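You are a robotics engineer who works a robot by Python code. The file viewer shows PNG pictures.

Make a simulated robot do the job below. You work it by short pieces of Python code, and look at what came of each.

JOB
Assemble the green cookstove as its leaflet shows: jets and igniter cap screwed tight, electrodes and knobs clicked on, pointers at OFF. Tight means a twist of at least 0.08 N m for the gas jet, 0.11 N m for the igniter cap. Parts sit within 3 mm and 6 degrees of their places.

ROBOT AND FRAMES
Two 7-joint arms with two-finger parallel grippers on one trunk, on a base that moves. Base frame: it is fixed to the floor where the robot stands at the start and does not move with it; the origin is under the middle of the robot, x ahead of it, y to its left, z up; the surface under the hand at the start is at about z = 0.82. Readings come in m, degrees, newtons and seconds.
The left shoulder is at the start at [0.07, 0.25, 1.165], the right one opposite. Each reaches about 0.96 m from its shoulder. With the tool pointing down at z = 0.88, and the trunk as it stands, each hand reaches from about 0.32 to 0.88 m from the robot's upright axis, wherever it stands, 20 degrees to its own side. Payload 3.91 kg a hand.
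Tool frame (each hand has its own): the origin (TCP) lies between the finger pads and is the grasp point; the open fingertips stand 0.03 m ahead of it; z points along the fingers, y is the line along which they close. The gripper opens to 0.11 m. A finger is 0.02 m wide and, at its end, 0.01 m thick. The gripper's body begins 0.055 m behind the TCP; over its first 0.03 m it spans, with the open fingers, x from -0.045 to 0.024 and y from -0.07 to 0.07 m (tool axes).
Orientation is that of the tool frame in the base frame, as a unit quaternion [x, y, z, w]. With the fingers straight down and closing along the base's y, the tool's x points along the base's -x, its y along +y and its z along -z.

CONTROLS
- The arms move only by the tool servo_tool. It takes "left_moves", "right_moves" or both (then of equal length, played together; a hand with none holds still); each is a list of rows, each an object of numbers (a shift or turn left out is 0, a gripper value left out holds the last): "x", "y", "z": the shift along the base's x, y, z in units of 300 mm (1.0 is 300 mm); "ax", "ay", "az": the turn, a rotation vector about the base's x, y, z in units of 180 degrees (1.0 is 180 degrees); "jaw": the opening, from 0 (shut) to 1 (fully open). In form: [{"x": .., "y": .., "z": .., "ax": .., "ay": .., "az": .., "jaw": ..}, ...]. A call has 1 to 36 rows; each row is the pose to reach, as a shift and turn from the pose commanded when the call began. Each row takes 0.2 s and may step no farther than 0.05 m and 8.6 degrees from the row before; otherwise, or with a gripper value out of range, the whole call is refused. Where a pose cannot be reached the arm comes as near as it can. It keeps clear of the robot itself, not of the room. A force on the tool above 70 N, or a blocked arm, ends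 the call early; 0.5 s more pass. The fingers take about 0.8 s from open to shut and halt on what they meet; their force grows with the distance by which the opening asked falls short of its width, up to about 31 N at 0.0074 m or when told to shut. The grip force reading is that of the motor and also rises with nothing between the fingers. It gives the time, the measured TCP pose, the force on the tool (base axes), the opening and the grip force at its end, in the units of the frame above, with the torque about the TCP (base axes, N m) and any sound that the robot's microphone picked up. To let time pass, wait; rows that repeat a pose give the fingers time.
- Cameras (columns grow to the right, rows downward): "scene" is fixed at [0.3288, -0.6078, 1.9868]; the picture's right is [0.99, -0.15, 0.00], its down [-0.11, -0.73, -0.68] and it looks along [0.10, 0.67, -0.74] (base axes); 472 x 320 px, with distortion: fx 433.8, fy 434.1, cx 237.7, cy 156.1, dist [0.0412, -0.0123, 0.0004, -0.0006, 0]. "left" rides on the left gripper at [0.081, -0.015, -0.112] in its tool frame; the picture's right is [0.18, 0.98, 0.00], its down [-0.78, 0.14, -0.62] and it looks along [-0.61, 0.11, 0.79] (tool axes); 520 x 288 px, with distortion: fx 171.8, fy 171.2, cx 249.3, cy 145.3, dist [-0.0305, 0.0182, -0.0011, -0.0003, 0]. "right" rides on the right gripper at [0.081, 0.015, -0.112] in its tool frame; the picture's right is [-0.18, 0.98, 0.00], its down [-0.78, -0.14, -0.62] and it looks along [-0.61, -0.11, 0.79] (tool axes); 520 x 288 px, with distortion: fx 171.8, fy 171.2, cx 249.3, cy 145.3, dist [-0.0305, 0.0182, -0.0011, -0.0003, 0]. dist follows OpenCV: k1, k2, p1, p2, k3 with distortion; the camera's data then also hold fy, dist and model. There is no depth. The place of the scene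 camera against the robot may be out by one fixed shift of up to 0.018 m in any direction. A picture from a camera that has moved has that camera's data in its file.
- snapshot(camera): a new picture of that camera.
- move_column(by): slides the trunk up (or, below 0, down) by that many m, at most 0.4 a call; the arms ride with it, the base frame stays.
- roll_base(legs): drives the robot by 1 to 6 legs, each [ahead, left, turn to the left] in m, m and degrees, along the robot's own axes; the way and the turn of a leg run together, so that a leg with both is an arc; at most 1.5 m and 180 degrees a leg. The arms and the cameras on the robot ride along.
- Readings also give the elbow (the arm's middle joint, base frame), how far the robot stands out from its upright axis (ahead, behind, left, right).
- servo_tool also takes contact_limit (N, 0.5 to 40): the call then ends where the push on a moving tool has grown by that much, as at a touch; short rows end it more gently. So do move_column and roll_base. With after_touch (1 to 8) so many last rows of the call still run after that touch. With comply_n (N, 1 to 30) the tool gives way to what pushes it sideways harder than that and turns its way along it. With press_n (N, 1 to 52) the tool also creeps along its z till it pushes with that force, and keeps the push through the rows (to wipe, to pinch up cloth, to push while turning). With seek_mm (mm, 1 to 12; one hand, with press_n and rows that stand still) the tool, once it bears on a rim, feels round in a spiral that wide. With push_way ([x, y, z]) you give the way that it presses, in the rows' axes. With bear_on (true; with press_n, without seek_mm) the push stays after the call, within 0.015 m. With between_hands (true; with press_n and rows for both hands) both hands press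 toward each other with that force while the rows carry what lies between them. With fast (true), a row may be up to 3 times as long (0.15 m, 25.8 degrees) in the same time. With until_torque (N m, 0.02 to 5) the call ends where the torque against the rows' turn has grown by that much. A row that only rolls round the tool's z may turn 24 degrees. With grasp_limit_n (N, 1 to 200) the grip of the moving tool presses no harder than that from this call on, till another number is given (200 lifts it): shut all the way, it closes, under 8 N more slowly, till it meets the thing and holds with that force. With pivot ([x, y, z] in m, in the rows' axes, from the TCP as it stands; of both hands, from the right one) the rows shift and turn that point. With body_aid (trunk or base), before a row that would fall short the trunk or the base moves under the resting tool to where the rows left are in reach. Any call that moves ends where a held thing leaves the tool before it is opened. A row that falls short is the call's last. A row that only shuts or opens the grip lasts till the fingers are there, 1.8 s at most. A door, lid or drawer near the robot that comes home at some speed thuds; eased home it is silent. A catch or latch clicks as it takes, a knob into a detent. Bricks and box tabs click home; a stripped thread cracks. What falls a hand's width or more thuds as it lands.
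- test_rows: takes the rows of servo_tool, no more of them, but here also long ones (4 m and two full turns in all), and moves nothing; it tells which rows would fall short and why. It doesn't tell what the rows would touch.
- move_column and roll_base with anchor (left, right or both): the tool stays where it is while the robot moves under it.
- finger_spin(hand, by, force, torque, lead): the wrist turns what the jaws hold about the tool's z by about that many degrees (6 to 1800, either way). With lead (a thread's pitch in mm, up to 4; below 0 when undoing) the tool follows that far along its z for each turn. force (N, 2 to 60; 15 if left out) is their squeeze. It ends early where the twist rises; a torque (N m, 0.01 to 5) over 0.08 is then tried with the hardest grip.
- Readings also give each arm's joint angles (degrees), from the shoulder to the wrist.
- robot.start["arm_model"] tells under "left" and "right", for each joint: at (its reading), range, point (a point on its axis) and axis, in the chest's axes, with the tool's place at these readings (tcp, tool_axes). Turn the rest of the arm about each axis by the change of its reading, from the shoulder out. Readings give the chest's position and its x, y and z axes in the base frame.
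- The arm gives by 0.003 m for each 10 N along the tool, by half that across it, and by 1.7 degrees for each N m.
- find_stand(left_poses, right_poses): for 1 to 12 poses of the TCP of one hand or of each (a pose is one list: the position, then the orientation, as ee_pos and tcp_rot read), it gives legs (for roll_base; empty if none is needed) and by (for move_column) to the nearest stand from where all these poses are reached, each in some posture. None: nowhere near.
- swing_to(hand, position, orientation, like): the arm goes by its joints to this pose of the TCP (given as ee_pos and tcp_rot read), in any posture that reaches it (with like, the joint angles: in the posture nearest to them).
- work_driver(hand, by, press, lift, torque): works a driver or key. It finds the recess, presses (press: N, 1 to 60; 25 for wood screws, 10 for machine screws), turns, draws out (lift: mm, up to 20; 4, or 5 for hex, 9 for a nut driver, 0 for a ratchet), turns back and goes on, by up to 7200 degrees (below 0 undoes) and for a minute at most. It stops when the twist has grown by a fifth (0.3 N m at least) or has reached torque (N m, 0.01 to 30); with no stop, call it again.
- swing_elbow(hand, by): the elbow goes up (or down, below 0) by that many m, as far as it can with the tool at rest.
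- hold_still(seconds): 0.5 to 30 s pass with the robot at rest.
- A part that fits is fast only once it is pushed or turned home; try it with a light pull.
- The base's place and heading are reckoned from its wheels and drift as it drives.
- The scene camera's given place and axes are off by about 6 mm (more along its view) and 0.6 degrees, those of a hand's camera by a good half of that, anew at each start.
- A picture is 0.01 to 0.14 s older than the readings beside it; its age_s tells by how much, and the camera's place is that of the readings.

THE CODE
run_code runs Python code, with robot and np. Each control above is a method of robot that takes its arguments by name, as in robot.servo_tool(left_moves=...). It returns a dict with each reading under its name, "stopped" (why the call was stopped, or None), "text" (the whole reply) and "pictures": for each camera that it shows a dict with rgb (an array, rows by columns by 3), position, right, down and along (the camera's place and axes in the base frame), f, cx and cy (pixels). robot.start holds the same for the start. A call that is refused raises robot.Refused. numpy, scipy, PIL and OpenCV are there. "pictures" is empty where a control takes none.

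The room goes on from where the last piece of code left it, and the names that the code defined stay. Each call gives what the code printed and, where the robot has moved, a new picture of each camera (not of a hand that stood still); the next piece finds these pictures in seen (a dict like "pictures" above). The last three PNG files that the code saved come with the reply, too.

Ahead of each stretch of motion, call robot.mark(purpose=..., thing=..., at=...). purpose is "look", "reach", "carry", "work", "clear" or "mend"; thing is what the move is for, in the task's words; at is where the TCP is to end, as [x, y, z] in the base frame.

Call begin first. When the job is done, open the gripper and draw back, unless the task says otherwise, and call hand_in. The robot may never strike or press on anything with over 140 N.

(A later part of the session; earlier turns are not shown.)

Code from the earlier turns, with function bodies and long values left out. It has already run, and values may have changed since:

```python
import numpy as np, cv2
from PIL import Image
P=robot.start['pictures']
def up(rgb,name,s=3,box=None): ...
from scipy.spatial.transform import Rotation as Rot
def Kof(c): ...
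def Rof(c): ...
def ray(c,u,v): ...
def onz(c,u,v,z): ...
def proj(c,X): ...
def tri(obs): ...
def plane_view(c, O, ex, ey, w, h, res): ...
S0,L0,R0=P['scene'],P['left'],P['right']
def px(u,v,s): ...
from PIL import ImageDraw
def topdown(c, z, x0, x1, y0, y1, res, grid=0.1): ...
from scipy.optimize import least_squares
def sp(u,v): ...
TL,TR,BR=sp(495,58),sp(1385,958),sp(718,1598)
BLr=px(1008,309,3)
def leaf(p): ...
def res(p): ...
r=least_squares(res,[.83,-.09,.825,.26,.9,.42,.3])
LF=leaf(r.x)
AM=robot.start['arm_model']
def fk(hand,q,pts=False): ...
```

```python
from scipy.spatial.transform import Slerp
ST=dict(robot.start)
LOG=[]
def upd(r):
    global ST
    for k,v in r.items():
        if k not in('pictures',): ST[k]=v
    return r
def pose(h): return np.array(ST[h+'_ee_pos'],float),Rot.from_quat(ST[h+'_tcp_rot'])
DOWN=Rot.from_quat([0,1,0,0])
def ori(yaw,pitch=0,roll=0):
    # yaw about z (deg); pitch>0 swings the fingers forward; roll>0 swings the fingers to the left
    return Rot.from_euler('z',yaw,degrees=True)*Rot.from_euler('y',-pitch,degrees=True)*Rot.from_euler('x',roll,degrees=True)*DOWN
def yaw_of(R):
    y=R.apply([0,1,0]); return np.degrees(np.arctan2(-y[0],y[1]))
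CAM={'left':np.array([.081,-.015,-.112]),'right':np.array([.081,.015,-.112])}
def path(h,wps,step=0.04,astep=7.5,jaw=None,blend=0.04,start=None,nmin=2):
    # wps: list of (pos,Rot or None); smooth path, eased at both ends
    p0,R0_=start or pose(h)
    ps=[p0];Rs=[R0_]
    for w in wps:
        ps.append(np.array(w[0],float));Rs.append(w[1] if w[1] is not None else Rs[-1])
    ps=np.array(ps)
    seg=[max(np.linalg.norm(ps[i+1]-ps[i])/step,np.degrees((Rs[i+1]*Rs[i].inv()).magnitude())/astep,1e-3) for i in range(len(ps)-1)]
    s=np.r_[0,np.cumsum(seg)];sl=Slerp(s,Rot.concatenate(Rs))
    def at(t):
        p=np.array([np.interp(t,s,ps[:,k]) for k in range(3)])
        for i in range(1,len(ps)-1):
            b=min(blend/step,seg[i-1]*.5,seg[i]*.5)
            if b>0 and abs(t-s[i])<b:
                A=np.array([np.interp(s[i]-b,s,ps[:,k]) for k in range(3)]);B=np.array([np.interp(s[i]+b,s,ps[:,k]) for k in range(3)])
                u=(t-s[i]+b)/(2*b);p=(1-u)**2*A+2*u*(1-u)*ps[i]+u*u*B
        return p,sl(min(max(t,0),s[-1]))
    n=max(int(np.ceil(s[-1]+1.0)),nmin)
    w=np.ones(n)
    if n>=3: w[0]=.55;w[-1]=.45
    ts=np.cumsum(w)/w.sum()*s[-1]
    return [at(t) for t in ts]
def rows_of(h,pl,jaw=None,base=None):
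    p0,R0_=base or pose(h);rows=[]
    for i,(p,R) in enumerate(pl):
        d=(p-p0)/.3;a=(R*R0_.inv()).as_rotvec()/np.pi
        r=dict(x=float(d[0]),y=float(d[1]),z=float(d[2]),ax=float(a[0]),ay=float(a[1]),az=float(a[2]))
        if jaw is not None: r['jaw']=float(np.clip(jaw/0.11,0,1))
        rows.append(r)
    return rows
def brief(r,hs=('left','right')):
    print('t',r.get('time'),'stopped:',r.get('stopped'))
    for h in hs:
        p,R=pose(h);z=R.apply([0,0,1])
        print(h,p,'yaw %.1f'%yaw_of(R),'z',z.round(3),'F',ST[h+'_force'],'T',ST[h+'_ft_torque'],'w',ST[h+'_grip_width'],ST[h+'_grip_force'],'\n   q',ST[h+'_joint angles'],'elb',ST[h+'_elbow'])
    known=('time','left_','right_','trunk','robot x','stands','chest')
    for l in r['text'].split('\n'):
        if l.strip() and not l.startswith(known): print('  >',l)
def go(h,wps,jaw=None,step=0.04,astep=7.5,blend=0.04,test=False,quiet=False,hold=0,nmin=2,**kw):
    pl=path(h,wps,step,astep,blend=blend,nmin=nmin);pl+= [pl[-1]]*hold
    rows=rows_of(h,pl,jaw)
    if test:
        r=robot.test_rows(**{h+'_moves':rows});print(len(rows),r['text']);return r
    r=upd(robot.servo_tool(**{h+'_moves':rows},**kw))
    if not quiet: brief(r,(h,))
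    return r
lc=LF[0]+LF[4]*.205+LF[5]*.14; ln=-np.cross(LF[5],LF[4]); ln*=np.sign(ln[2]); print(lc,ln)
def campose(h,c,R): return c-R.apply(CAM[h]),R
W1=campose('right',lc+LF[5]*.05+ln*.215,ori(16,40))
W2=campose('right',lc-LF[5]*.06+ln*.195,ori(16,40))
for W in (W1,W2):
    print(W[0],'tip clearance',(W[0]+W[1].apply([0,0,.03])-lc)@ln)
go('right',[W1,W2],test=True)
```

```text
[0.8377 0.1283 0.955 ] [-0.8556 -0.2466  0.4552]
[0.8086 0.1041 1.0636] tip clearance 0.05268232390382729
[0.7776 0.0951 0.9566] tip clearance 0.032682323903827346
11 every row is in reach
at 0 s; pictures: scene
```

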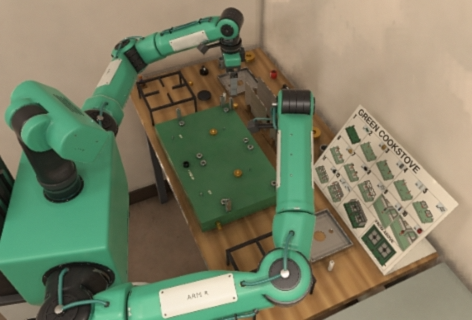

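```python
robot.mark(purpose='look',thing='leaflet',at=W1[0].tolist())
r=go('right',[W1])
def snap(c,n=1):
    ps=[robot.snapshot(camera=c)['pictures'][c] for i in range(n)]
    p=dict(ps[-1]);p['rgb']=np.mean([q['rgb'] for q in ps],0).round().astype(np.uint8)
    if c!='scene': p['tcp']=pose(c); p['hand']=c
    return p
R1=snap('right',4)
Image.fromarray(plane_view(R1,LF[3]+LF[4]*.02+LF[5]*.02,-LF[4],-LF[5],.45,.33,0.0003)).save('a.png')
```

```text
t 2.2 stopped: None
right [0.8093 0.1025 1.0629] yaw 15.9 z [ 0.616  0.173 -0.768] F [-0.1, -0.2, -0.1] T [0.03, -0.01, 0.0] w 0.1099 0.0 
   q [94.6, 0.3, -90.4, 57.2, -114.3, 62.9, -132.5] elb [0.468, -0.23, 1.1966]
  > right joints allow a turn about the tool's z of: [330.0, -40.0]
at 2 s; pictures: scene, right, a.png
```

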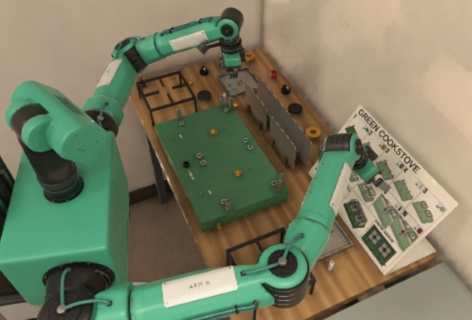

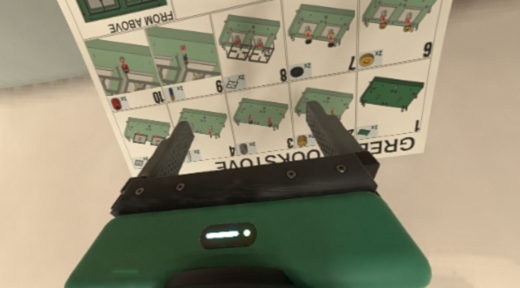

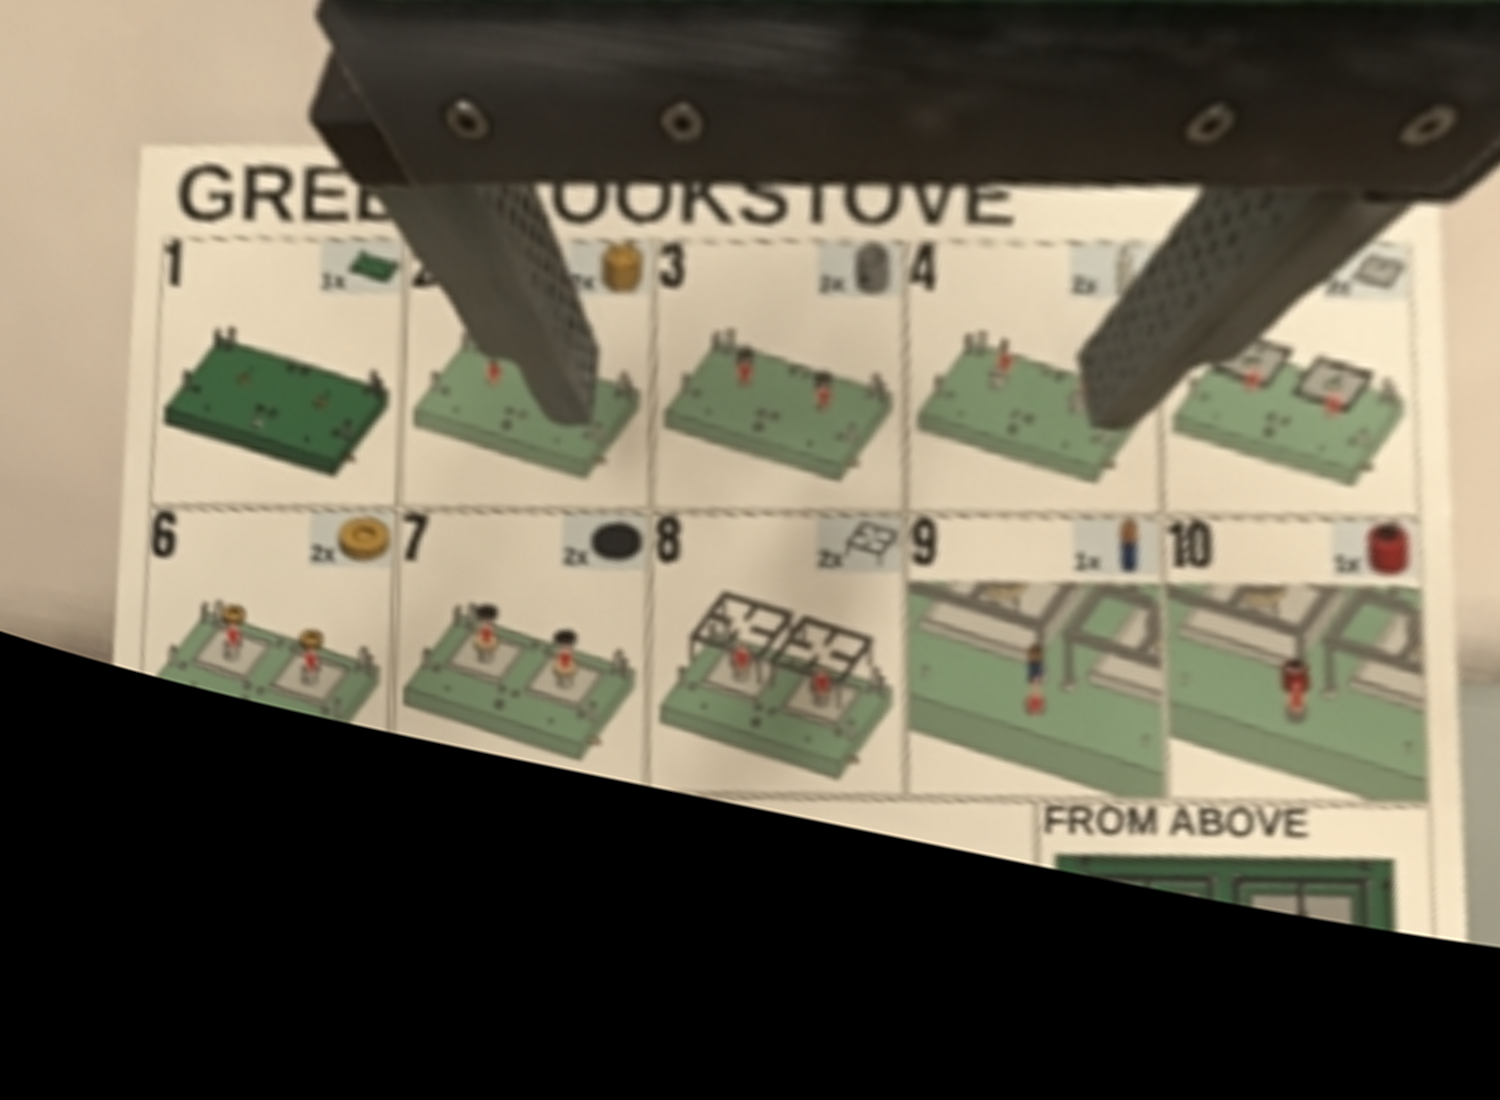

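```python
S1=snap('scene',6)
robot.mark(purpose='look',thing='leaflet',at=W2[0].tolist())
r=go('right',[W2])
R2=snap('right',6)
Image.fromarray(plane_view(R2,LF[3]+LF[4]*.02-LF[5]*.11,-LF[4],-LF[5],.45,.23,0.00027)).save('a.png')
up(S1['rgb'],'s.png',6,(130,40,350,240))
```

```text
t 3.5 stopped: None
right [0.7783 0.0965 0.9563] yaw 16.0 z [ 0.621  0.179 -0.763] F [-0.2, 0.0, 1.1] T [-0.01, 0.01, 0.02] w 0.1099 0.0 
   q [87.8, 4.0, -96.1, 66.7, -123.3, 58.0, -121.5] elb [0.4722, -0.2603, 1.1433]
  > right joints allow a turn about the tool's z of: [320.0, -60.0]
at 4 s; pictures: scene, right, a.png, s.png
```

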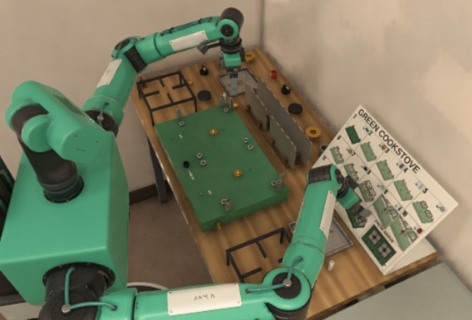

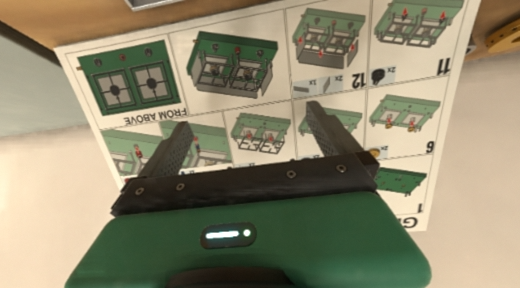

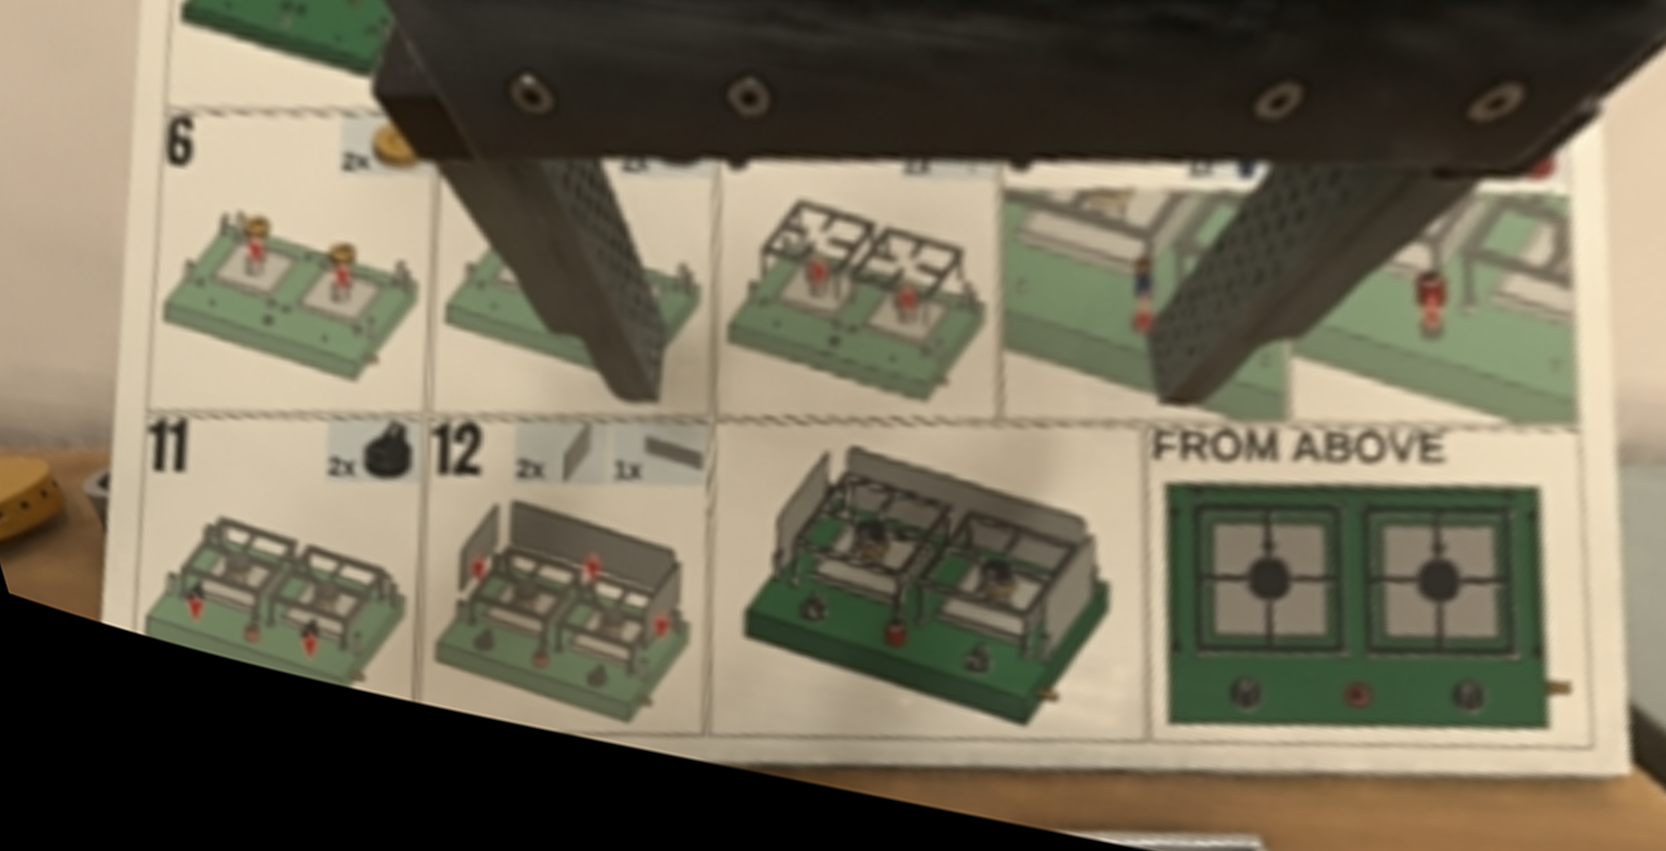

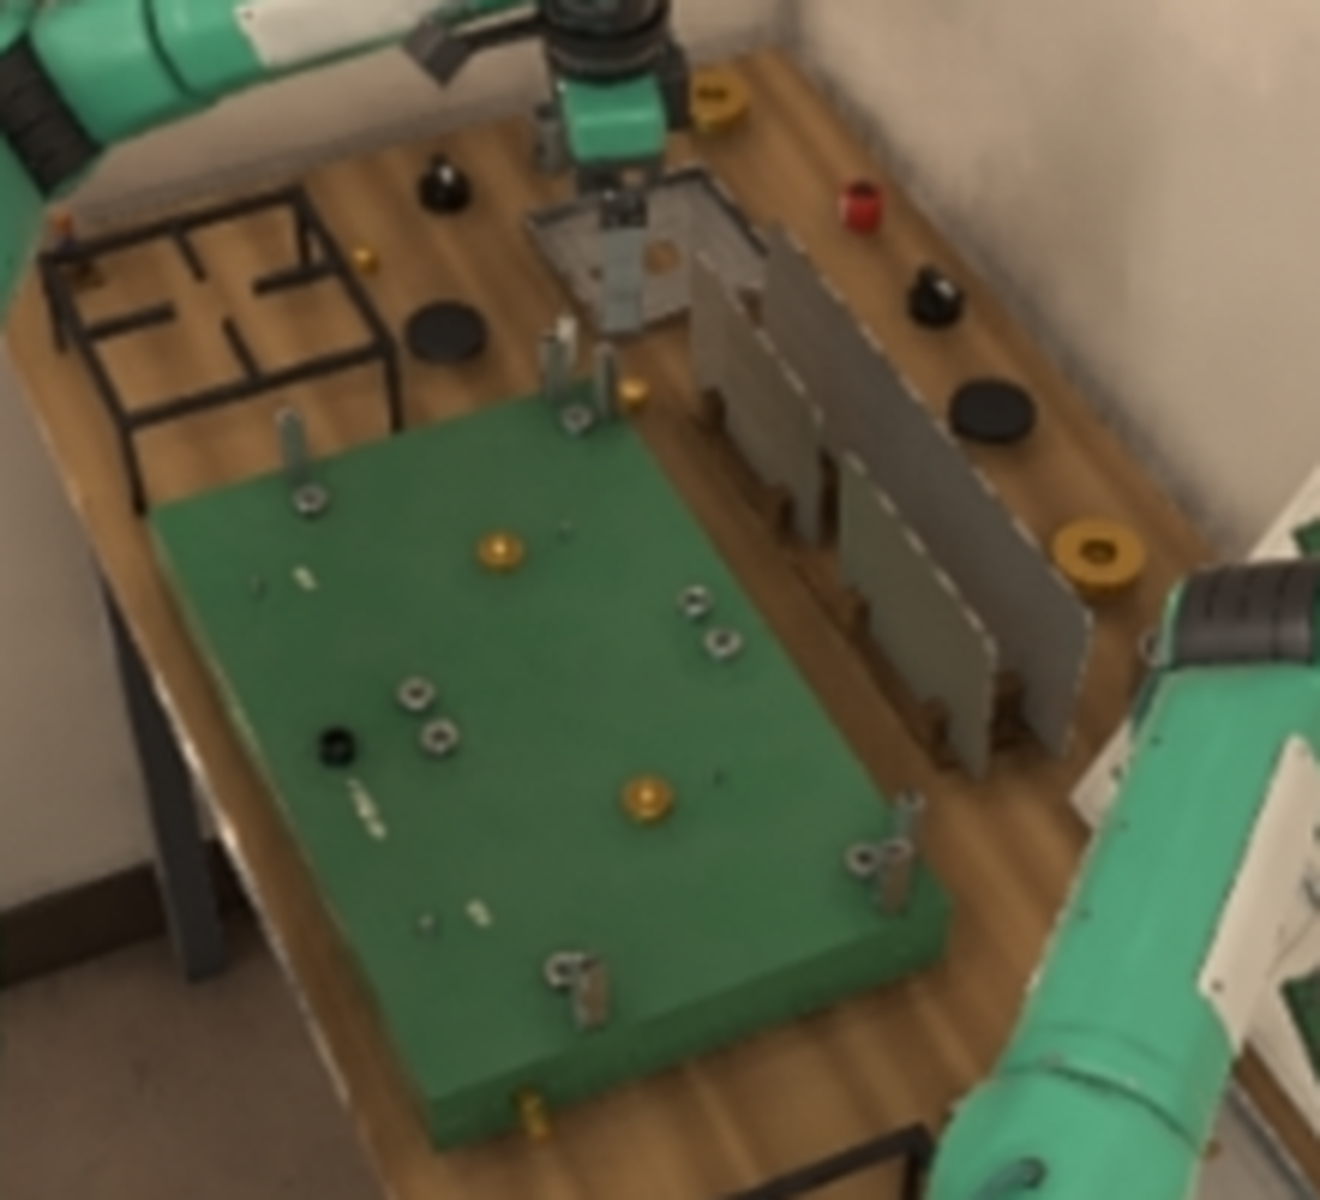

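```python
TH=np.radians(15);U=np.array([np.cos(TH),np.sin(TH),0]);V=np.array([-np.sin(TH),np.cos(TH),0]);Z=np.array([0,0,1.])
def uv(p): p=np.array(p);return np.array([p@U,p@V,p[2]])
def xy(u,v,z): return U*u+V*v+Z*z
def vline(obs):
    A=[];b=[]
    for c,u,v in obs:
        o,d=ray(c,u,v);n=np.array([-d[1],d[0]]);n/=np.linalg.norm(n);A.append(n);b.append(n@o[:2])
    return np.linalg.lstsq(np.array(A),np.array(b),rcond=None)[0]
c=vline([(S0,*px(917,20,3.5)),(S0,*px(915,150,3.5)),(L0,*px(1250,535,3)),(L0,*px(1500,780,3))]);print('wall corner',c,uv([*c,0]))
for q in [(455,720),(550,685)]: print('baseboard foot',uv(onz(S0,*px(*q,3.5),0)))
for q in [(1210,492),(1555,20),(950,505)]: print('table edge',uv(onz(L0,*px(*q,3),.82)))
for z in (1.2,1.25,1.3):
    print(z,[onz(S0,*px(*q,3.5),z).round(3) for q in [(405,470),(378,872),(0,915)]])
def rel(u,v,z,ub,vb): return [u-ub,v-vb,z]
for hand,items in (('left',[(.385,.38,.92),(.385,.28,.93),(.385,.28,1.0),(.385,.18,.92),(.53,.18,.92),(.53,.38,1.08),(.926,.673,.85),(.872,.80,.85),(.91,.42,.85),(.38,.81,.87)]),('right',[(.385,.18,.92),(.385,.28,.93),(.9,.276,.85),(.871,.16,.87),(.53,.38,.95)])):
  for it in items:
    f=robot.find_stand(**{hand+'_poses':[rel(*it,.12,.24)+[0,1,0,0]]})
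    print(hand,it,f['text'].replace('\n',' | '))
```

```text
wall corner [0.6879 1.0595] [0.9387 0.8453 0.    ]
baseboard foot [0.1876 0.8997 0.    ]
baseboard foot [0.3466 0.9063 0.    ]
table edge [0.9432 0.8592 0.82  ]
table edge [0.5647 0.8589 0.82  ]
table edge [0.9383 0.5834 0.82  ]
1.2 [array([0.138, 0.231, 1.2  ]), array([ 0.136, -0.108,  1.2  ]), array([-0.074, -0.102,  1.2  ])]
1.25 [array([0.151, 0.178, 1.25 ]), array([ 0.148, -0.139,  1.25 ]), array([-0.048, -0.134,  1.25 ])]
1.3 [array([0.163, 0.124, 1.3  ]), array([ 0.16 , -0.171,  1.3  ]), array([-0.023, -0.166,  1.3  ])]
left (0.385, 0.38, 0.92) legs: [[-0.075, 0.0, 0.0]] | by: 0.0
left (0.385, 0.28, 0.93) legs: [] | by: 0.0
left (0.385, 0.28, 1.0) legs: [] | by: 0.0
left (0.385, 0.18, 0.92) legs: [] | by: 0.0
left (0.53, 0.18, 0.92) legs: [] | by: 0.0
left (0.53, 0.38, 1.08) legs: [] | by: 0.0
left (0.926, 0.673, 0.85) legs: [[0.15, 0.075, 0.0]] | by: 0.0
left (0.872, 0.8, 0.85) legs: [[0.15, 0.075, 0.0]] | by: 0.0
left (0.91, 0.42, 0.85) legs: [[0.15, 0.0, 0.0]] | by: 0.0
left (0.38, 0.81, 0.87) legs: [] | by: 0.0
right (0.385, 0.18, 0.92) legs: [] | by: 0.0
right (0.385, 0.28, 0.93) legs: [] | by: 0.0
right (0.9, 0.276, 0.85) legs: [[0.15, 0.075, 0.0]] | by: 0.0
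right (0.871, 0.16, 0.87) legs: [[0.075, 0.075, 0.0]] | by: 0.0
right (0.53, 0.38, 0.95) legs: [] | by: 0.0
at 4 s; pictures: scene
```

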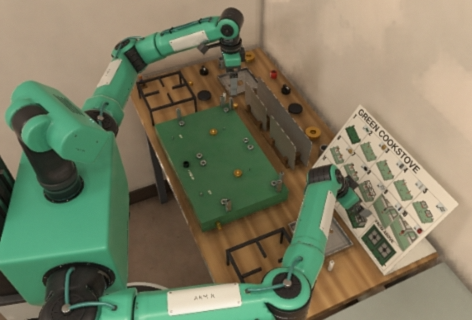

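```python
L0['tcp']=(np.array(robot.start['left_ee_pos']),Rot.from_quat(robot.start['left_tcp_rot']));L0['hand']='left'
R0['tcp']=(np.array(robot.start['right_ee_pos']),Rot.from_quat(robot.start['right_tcp_rot']));R0['hand']='right'
def show(c,name,box=None,s=6,pts=None,lines=None,grid=10,gamma=1):
    H,W=c['rgb'].shape[:2];box=box or (0,0,W,H);box=tuple(int(round(b)) for b in box)
    a=np.asarray(c['rgb']).astype(float)
    if gamma!=1:a=255*(a/255)**gamma
    im=Image.fromarray(a.clip(0,255).astype(np.uint8)).crop(box);im=im.resize((int(im.width*s),int(im.height*s)),Image.BICUBIC);d=ImageDraw.Draw(im)
    f=lambda q:((q[0]-box[0]+.5)*s-.5,(q[1]-box[1]+.5)*s-.5)
    if grid:
        for u in range((box[0]//grid+1)*grid,box[2],grid):
            x=f((u,0))[0];d.line([(x,0),(x,6)],fill=(0,255,255));d.text((x-9,7),str(u),fill=(0,255,255))
        for v in range((box[1]//grid+1)*grid,box[3],grid):
            y=f((0,v))[1];d.line([(0,y),(6,y)],fill=(0,255,255));d.text((8,y-5),str(v),fill=(0,255,255))
    if pts is not None:
        for q in proj(c,pts):
            x,y=f(q);d.line([(x-4,y),(x+4,y)],fill=(255,0,255));d.line([(x,y-4),(x,y+4)],fill=(255,0,255))
    for l in lines or []:
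        d.line([f(q) for q in proj(c,l)],fill=(255,0,255))
    if name: im.save(name)
    return im
def t2w(c,X): return c['tcp'][0]+c['tcp'][1].apply(np.array(X,float))
def finger_lines(c,w):
    L=[]
    for s in(-1,1):
        L.append(t2w(c,[[.01,s*w/2,-.03],[.01,s*w/2,.03],[-.01,s*w/2,.03],[-.01,s*w/2,-.03]]))
        L.append(t2w(c,[[.01,s*w/2,.03],[.01,s*(w/2+.01),.03],[.01,s*(w/2+.01),0]]))
    return L
show(L0,'a.png',(120,85,370,195),6,lines=finger_lines(L0,.11))
show(R2,'b.png',(130,85,380,195),6,lines=finger_lines(R2,.11))
def s6(u,v): return (130+(u+.5)/6-.5,40+(v+.5)/6-.5)
for n,o in dict(backTR=[(S1,*s6(1090,615)),(R0,*px(1112,375,3))],sideTR=[(S1,*s6(993,650)),(R0,*px(1112,306,3))],sideTL=[(S1,*s6(845,452)),(R0,*px(1460,178,3)),(L0,*px(652,430,3))],headB=[(S1,*s6(1098,550)),(R0,*px(1197,350,3))],side2TR=[(S1,*s6(822,415)),(L0,*px(697,428,3))]).items():
    X,e=tri(o);print(n,uv(X),e)
```

```text
backTR [0.7675 0.1273 0.9766] [0.0105, 0.0105]
sideTR [0.7013 0.1187 0.9901] [0.0077, 0.0077]
sideTL [0.7242 0.3211 0.9477] [0.012, 0.0096, 0.0059]
headB [0.8556 0.2435 0.8841] [0.0127, 0.0127]
side2TR [0.7166 0.3533 0.9618] [0.0076, 0.0076]
at 4 s; pictures: a.png, b.png
```

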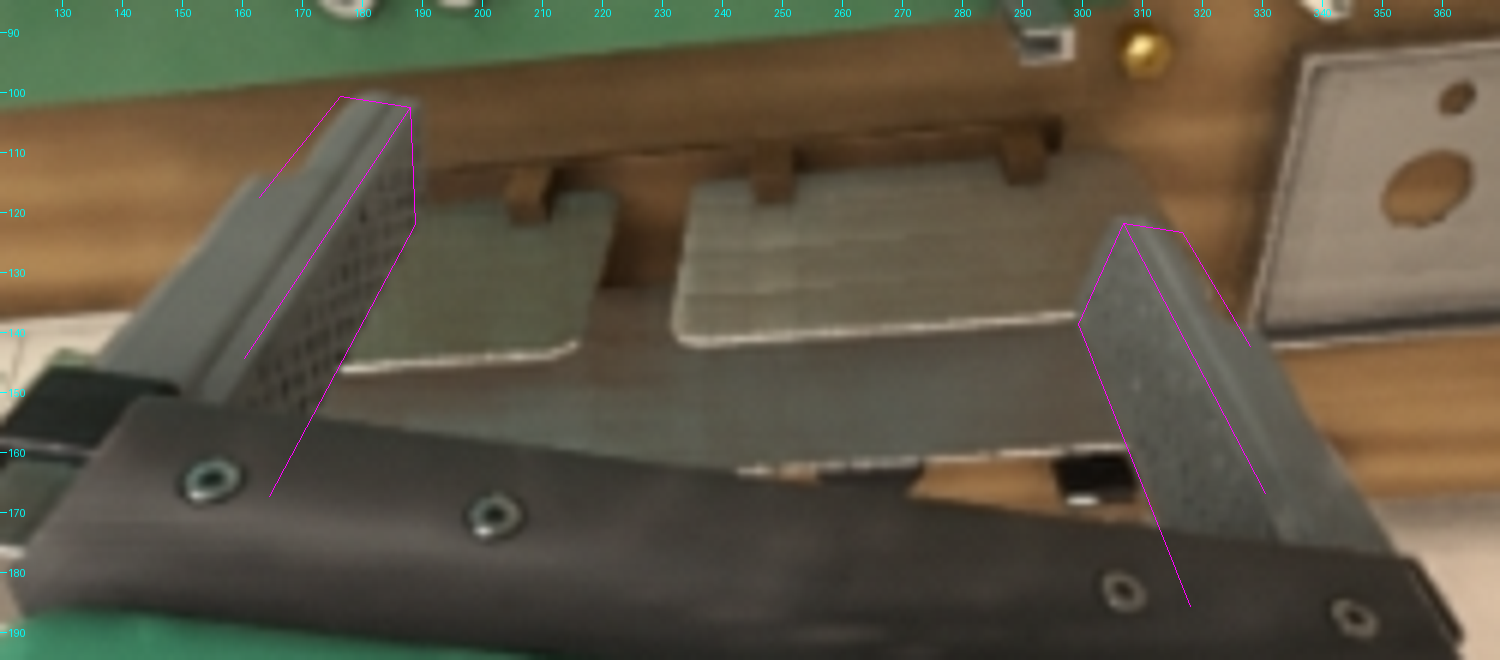

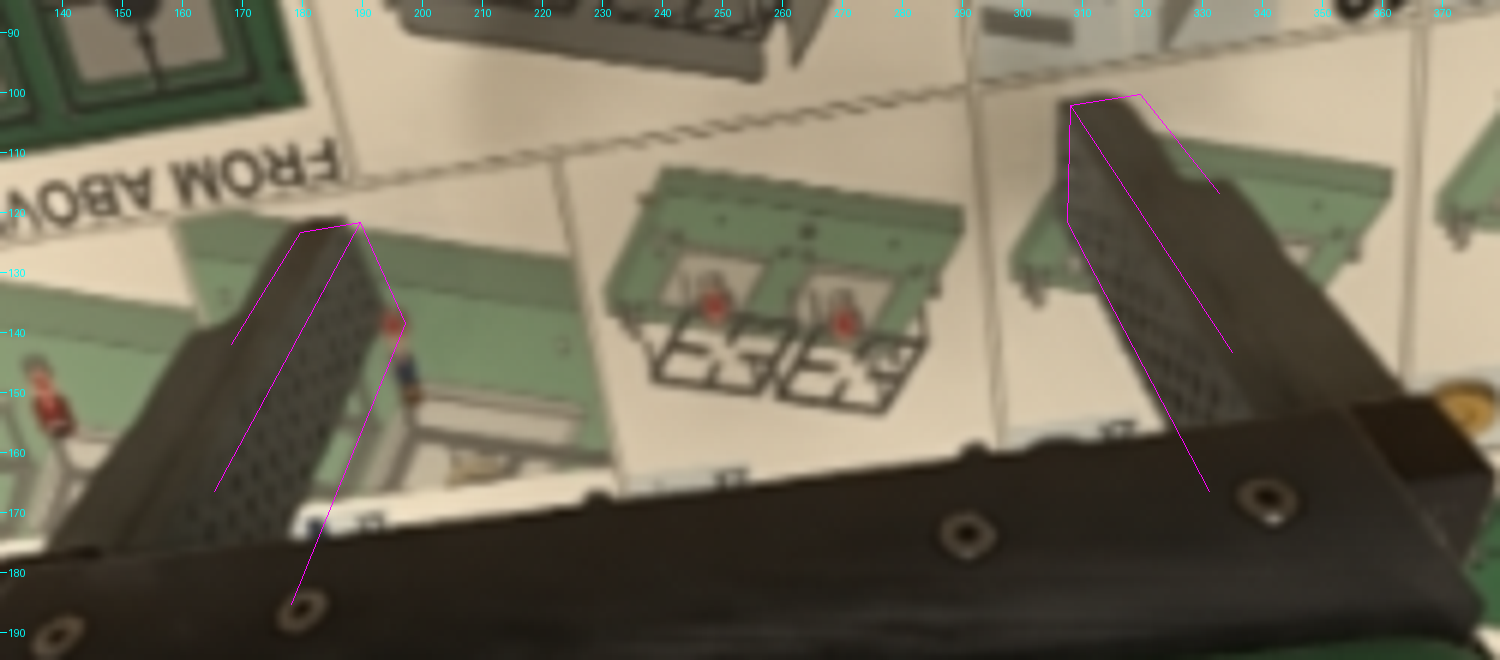

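```python
def go2(wl,wr,jl=None,jr=None,step=0.04,astep=7.5,test=False,**kw):
    a=path('left',wl,step,astep);b=path('right',wr,step,astep);n=max(len(a),len(b))
    a=path('left',wl,step,astep,nmin=n);b=path('right',wr,step,astep,nmin=n)
    ra,rb=rows_of('left',a,jl),rows_of('right',b,jr)
    if test: print(robot.test_rows(left_moves=ra,right_moves=rb)['text']);return
    r=upd(robot.servo_tool(left_moves=ra,right_moves=rb,**kw));brief(r);return r
robot.mark(purpose='reach',thing='gas jet',at=[0.44,0.61,1.05])
r=upd(robot.move_column(by=0.08));brief(r)
r=go2([([0.49,0.33,1.05],ori(0))],[([0.70,0.05,1.06],ori(10,28)),([0.47,-0.30,1.07],ori(0))],jl=0.045)
L1=snap('left',4);R3=snap('right',4);S2=snap('scene',6)
up(L1['rgb'],'l.png',3)
print(ST['chest position'],ST['stands out'])
```

```text
t 5.0 stopped: None
left [0.4836 0.5364 1.1784] yaw 0.0 z [-0.004 -0.002 -1.   ] F [-0.4, -0.5, -0.5] T [0.0, -0.02, -0.03] w 0.1098 0.0 
   q [62.8, 78.2, -38.8, 102.4, 89.8, -115.0, 21.7] elb [0.1605, 0.6398, 1.2153]
right [0.7778 0.0967 1.0361] yaw 16.0 z [ 0.62   0.178 -0.764] F [0.1, -0.5, -0.6] T [0.01, 0.01, 0.0] w 0.1099 0.0 
   q [87.3, 4.0, -95.3, 66.8, -123.9, 58.5, -121.9] elb [0.4683, -0.2596, 1.2242]
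t 8.8 stopped: None
left [0.4894 0.3284 1.054 ] yaw 0.0 z [ 0.004  0.002 -1.   ] F [0.8, -0.1, -0.3] T [0.0, -0.04, -0.01] w 0.0451 0.0 
   q [57.8, 61.9, -51.1, 119.9, 81.4, -105.5, 51.7] elb [0.2494, 0.5947, 1.1508]
right [ 0.4675 -0.3025  1.0732] yaw -0.0 z [-0.002  0.002 -1.   ] F [-0.6, 0.5, -0.3] T [0.02, -0.01, -0.01] w 0.1099 0.1 
   q [93.0, 65.9, -90.3, 124.0, -87.6, 91.1, -121.9] elb [0.2527, -0.6047, 1.2534]
  > left joints allow a turn about the tool's z of: [220.0, -120.0]
  > right joints allow a turn about the tool's z of: [290.0, -50.0]
[0.0046, -0.0001, 1.2458] [0.543, 0.29, 0.679, 0.678]
at 9 s; pictures: scene, right, left, l.png
```

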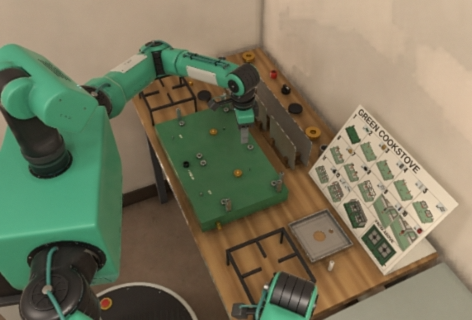

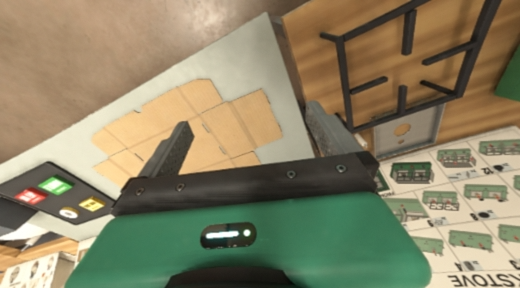

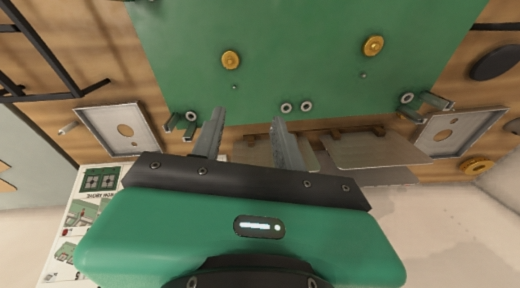

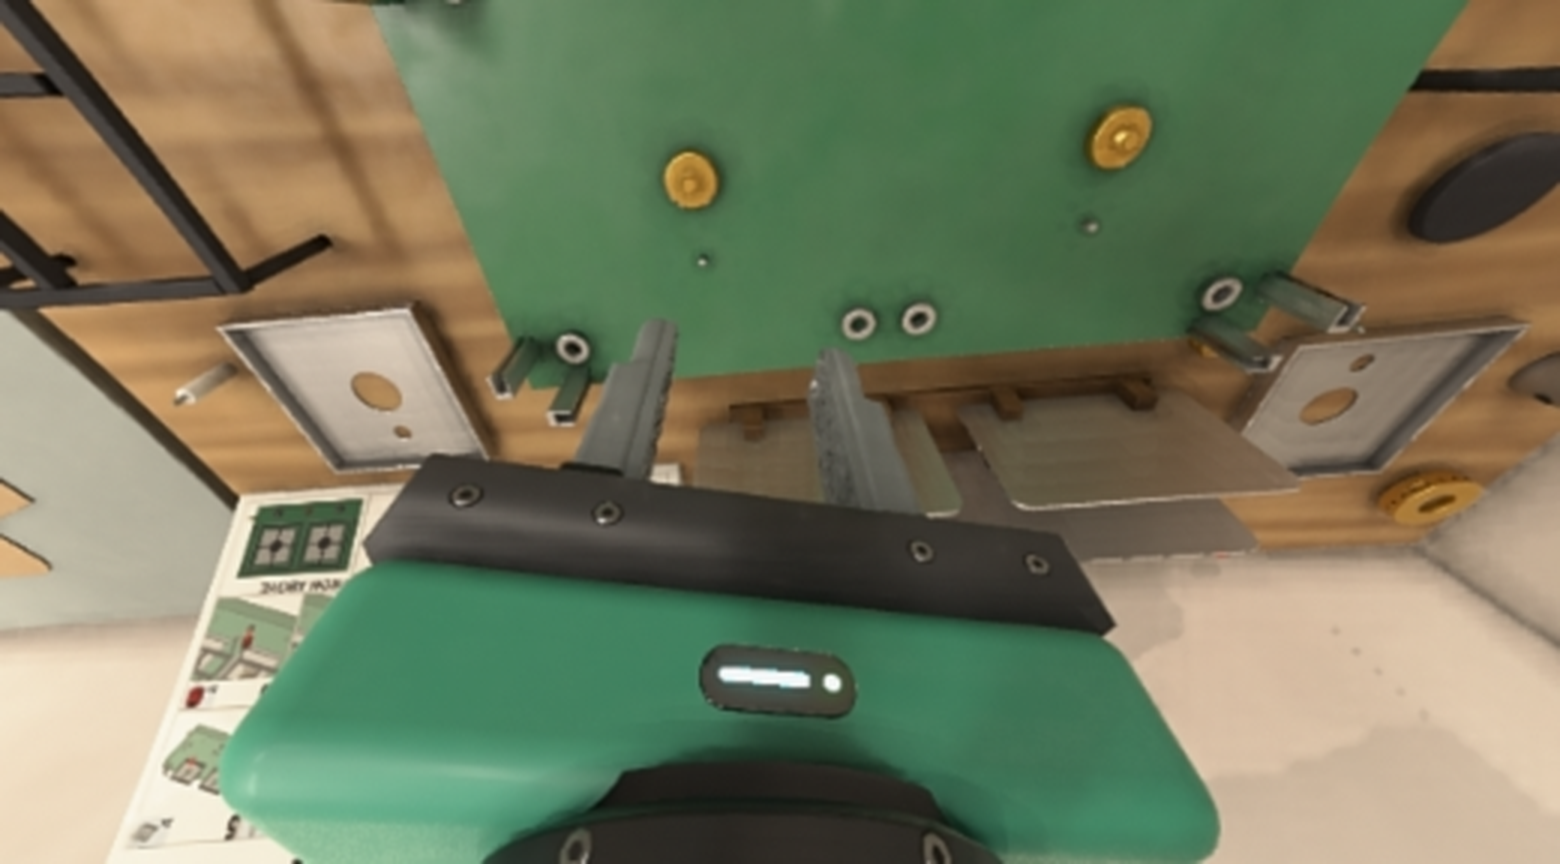

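```python
from scipy.ndimage import map_coordinates, gaussian_filter
def chan(c,mode):
    a=np.asarray(c['rgb']).astype(float)
    if mode=='gray': return a.mean(2)
    if mode=='r': return a[...,0]
    if mode=='g': return a[...,1]
    if mode=='b': return a[...,2]
    if mode=='rg': return a[...,0]-a[...,1]
    if mode=='rb': return a[...,0]-a[...,2]
def circ(C,r,n=48,a0=0,a1=360):
    t=np.radians(np.linspace(a0,a1,n,endpoint=(a1-a0)<360));return np.array(C)+r*np.c_[np.cos(t),np.sin(t),0*t]
def edge_pts(c,P3,N3,mode,sign,rng=2.0):
    # strongest step along the outward normal; sign=+1: brighter inside
    img=chan(c,mode);q=proj(c,P3)
    tng=np.gradient(q,axis=0);n=np.c_[tng[:,1],-tng[:,0]];n/=np.linalg.norm(n,axis=1)[:,None]
    o=proj(c,P3+N3*1e-3)-q;n*=np.sign((o*n).sum(1))[:,None]
    s=np.arange(-rng-.5,rng+.51,.1);X=q[:,None]+s[None,:,None]*n[:,None]
    pr=map_coordinates(img,[X[...,1],X[...,0]],order=3,mode='nearest')
    g=-(pr[:,10:]-pr[:,:-10])*sign;k=g.argmax(1);w=g.max(1)
    ok=(k>0)&(k<g.shape[1]-1)&(w>0)&(q[:,0]>1)&(q[:,0]<img.shape[1]-2)&(q[:,1]>1)&(q[:,1]<img.shape[0]-2)
    return q+s[5:-5][k][:,None]*n,n,w*ok
def fit_circle(cs,C,r,mode='gray',sign=1,free='xyzr',rng=2.0,arcs=None,it=4):
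    p=np.array([*C,r],float);idx=['xyzr'.index(k) for k in free]
    arcs=arcs or [(0,360)]*len(cs)
    for _ in range(it):
        E=[]
        for c,a in zip(cs,arcs):
            P3=circ(p[:3],p[3],48,*a);E.append(edge_pts(c,P3,(P3-p[:3])/p[3],mode,sign,rng))
        def res(x):
            q=p.copy();q[idx]=x
            return np.concatenate([((proj(c,circ(q[:3],q[3],48,*a))-e)*n).sum(1)*np.minimum(w/(np.median(w[w>0])+1e-9),1) for c,a,(e,n,w) in zip(cs,arcs,E)])
        o=least_squares(res,p[idx],loss='soft_l1',f_scale=.25,x_scale=1e-3);p[idx]=o.x;rng=max(rng*.7,1.2)
    return p,round(float(np.sqrt(np.mean(o.fun**2))),2)
F={}
for n,a,b,r_,m in [('bL',(705,55),(1120,138),.012,'r'),('bR',(319,99),(691,180),.012,'r'),('s1',(866,215),(1221,293),.009,'r'),('s2',(586,243),(918,318),.009,'r'),('s3',(531,247),(858,323),.009,'r'),('s4',(271,272),(572,347),.009,'r')]:
    X,e=tri([(L0,*px(*a,3)),(L1,*px(*b,3))]);p,e2=fit_circle([L0,L1],X,r_,m);F[n]=p;print(n,X,e,p,e2,uv(p[:3]))
for n,a,b in [('pinL',(715,147),(1091,227)),('pinR',(366,183),(703,261)),('corner',(1212,492),(1420,541)),('wall',(1500,780),(1555,645)),('holeA',(1074,349),(1329,405)),('holeB',(148,331),(376,391)),('headA',(1196,447),(1437,505)),('capA',(1122,130),(1500,188)),('sideTR',(697,428),(1020,508)),('stoveBR',(232,315),(532,388))]:
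    X,e=tri([(L0,*px(*a,3)),(L1,*px(*b,3))]);print(n,X,e,uv(X))
c=vline([(L0,*px(1250,535,3)),(L0,*px(1500,780,3)),(L1,*px(1450,562,3)),(L1,*px(1555,643,3))]);print('wall corner',uv([*c,0]))
d=F['s1']-F['s4'];print(np.degrees(np.arctan2(-d[0],d[1])),np.linalg.norm(d[:2]));d=F['bL']-F['bR'];print(np.degrees(np.arctan2(-d[0],d[1])),np.linalg.norm(d[:2]))
```

```text
bL [0.4127 0.5004 0.8782] [0.001, 0.001] [0.413  0.5002 0.8789 0.0132] 0.48 [0.5284 0.3762 0.8789]
bR [0.4698 0.2953 0.8777] [0.0012, 0.0012] [0.4709 0.295  0.879  0.0129] 0.46 [0.5312 0.1631 0.879 ]
s1 [0.4738 0.6078 0.8793] [0.0007, 0.0007] [0.4742 0.6082 0.8795 0.0097] 0.32 [0.6155 0.4647 0.8795]
s2 [0.5216 0.4382 0.8787] [0.0005, 0.0005] [0.5214 0.4384 0.8795 0.0096] 0.37 [0.6172 0.2885 0.8795]
s3 [0.5307 0.4035 0.879 ] [0.001, 0.001] [0.5312 0.4037 0.8798 0.0097] 0.37 [0.6176 0.2524 0.8798]
s4 [0.577  0.2339 0.8806] [0.0012, 0.0012] [0.5787 0.2337 0.88   0.0094] 0.47 [0.6195 0.076  0.88  ]
pinL [0.4539 0.5114 0.8777] [0.0007, 0.0007] [0.5708 0.3765 0.8777]
pinR [0.5109 0.3067 0.8751] [0.0015, 0.0015] [0.5729 0.164  0.8751]
corner [0.7023 1.1019 0.8021] [0.0007, 0.0007] [0.9635 0.8826 0.8021]
wall [0.473  0.5774 1.1399] [0.0637, 0.0637] [0.6063 0.4353 1.1399]
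holeA [0.5611 0.8391 0.8129] [0.0001, 0.0001] [0.7592 0.6652 0.8129]
holeB [0.6854 0.0571 0.8153] [0.0012, 0.0012] [ 0.6768 -0.1223  0.8153]
headA [0.6314 1.0012 0.8317] [0.0019, 0.0019] [0.869  0.8036 0.8317]
capA [0.4039 0.7682 0.8283] [0.0003, 0.0003] [0.589  0.6375 0.8283]
sideTR [0.6081 0.5243 0.9406] [0.0001, 0.0001] [0.7231 0.3491 0.9406]
stoveBR [0.6025 0.2127 0.8969] [0.0004, 0.0004] [0.637  0.0495 0.8969]
wall corner [0.9522 0.8594 0.    ]
15.58943262491035 0.38878081065061726
15.745309654074566 0.213137503441317
at 9 s; pictures: none, as the robot has not moved
```

```python
TH=np.radians(15.6);U=np.array([np.cos(TH),np.sin(TH),0]);V=np.array([-np.sin(TH),np.cos(TH),0]);YAW=15.6
tgt=xy(.095,.135,0)[:2]-np.array(ST['robot x, y, heading'][:2])
hh=TH/2;leg=np.array([[np.cos(hh),np.sin(hh)],[-np.sin(hh),np.cos(hh)]])@tgt/(np.sin(hh)/hh);print(leg)
robot.mark(purpose='reach',thing='gas jet',at=xy(.585,.465,1.054).tolist())
r=upd(robot.roll_base(legs=[[float(leg[0]),float(leg[1]),15.6]]));brief(r);print(ST['robot x, y, heading'],ST['stands out'])
L2=snap('left',4);R4=snap('right',4);S3=snap('scene',6)
show(L2,'l.png',s=3,grid=20,pts=[F[k][:3] for k in F]);show(R4,'r.png',s=3,grid=20)
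```

```text
[0.0773 0.1459]
t 10.8 stopped: None
left [0.437  0.6026 1.0535] yaw 15.7 z [ 0.004  0.003 -1.   ] F [0.3, -0.4, -0.9] T [0.05, -0.01, 0.04] w 0.0451 0.0 
   q [57.8, 62.0, -51.1, 120.0, 81.5, -105.5, 51.8] elb [0.1326, 0.7965, 1.1486]
right [ 0.5891 -0.0105  1.0735] yaw 15.7 z [-0.003  0.004 -1.   ] F [0.3, 0.4, 0.2] T [0.02, -0.01, -0.01] w 0.1099 0.0 
   q [93.0, 65.9, -90.3, 124.0, -87.7, 91.1, -121.9] elb [0.4631, -0.3611, 1.2567]
[0.0577, 0.1552, 15.6] [0.542, 0.29, 0.679, 0.679]
at 11 s; pictures: scene, right, left, l.png, r.png
```

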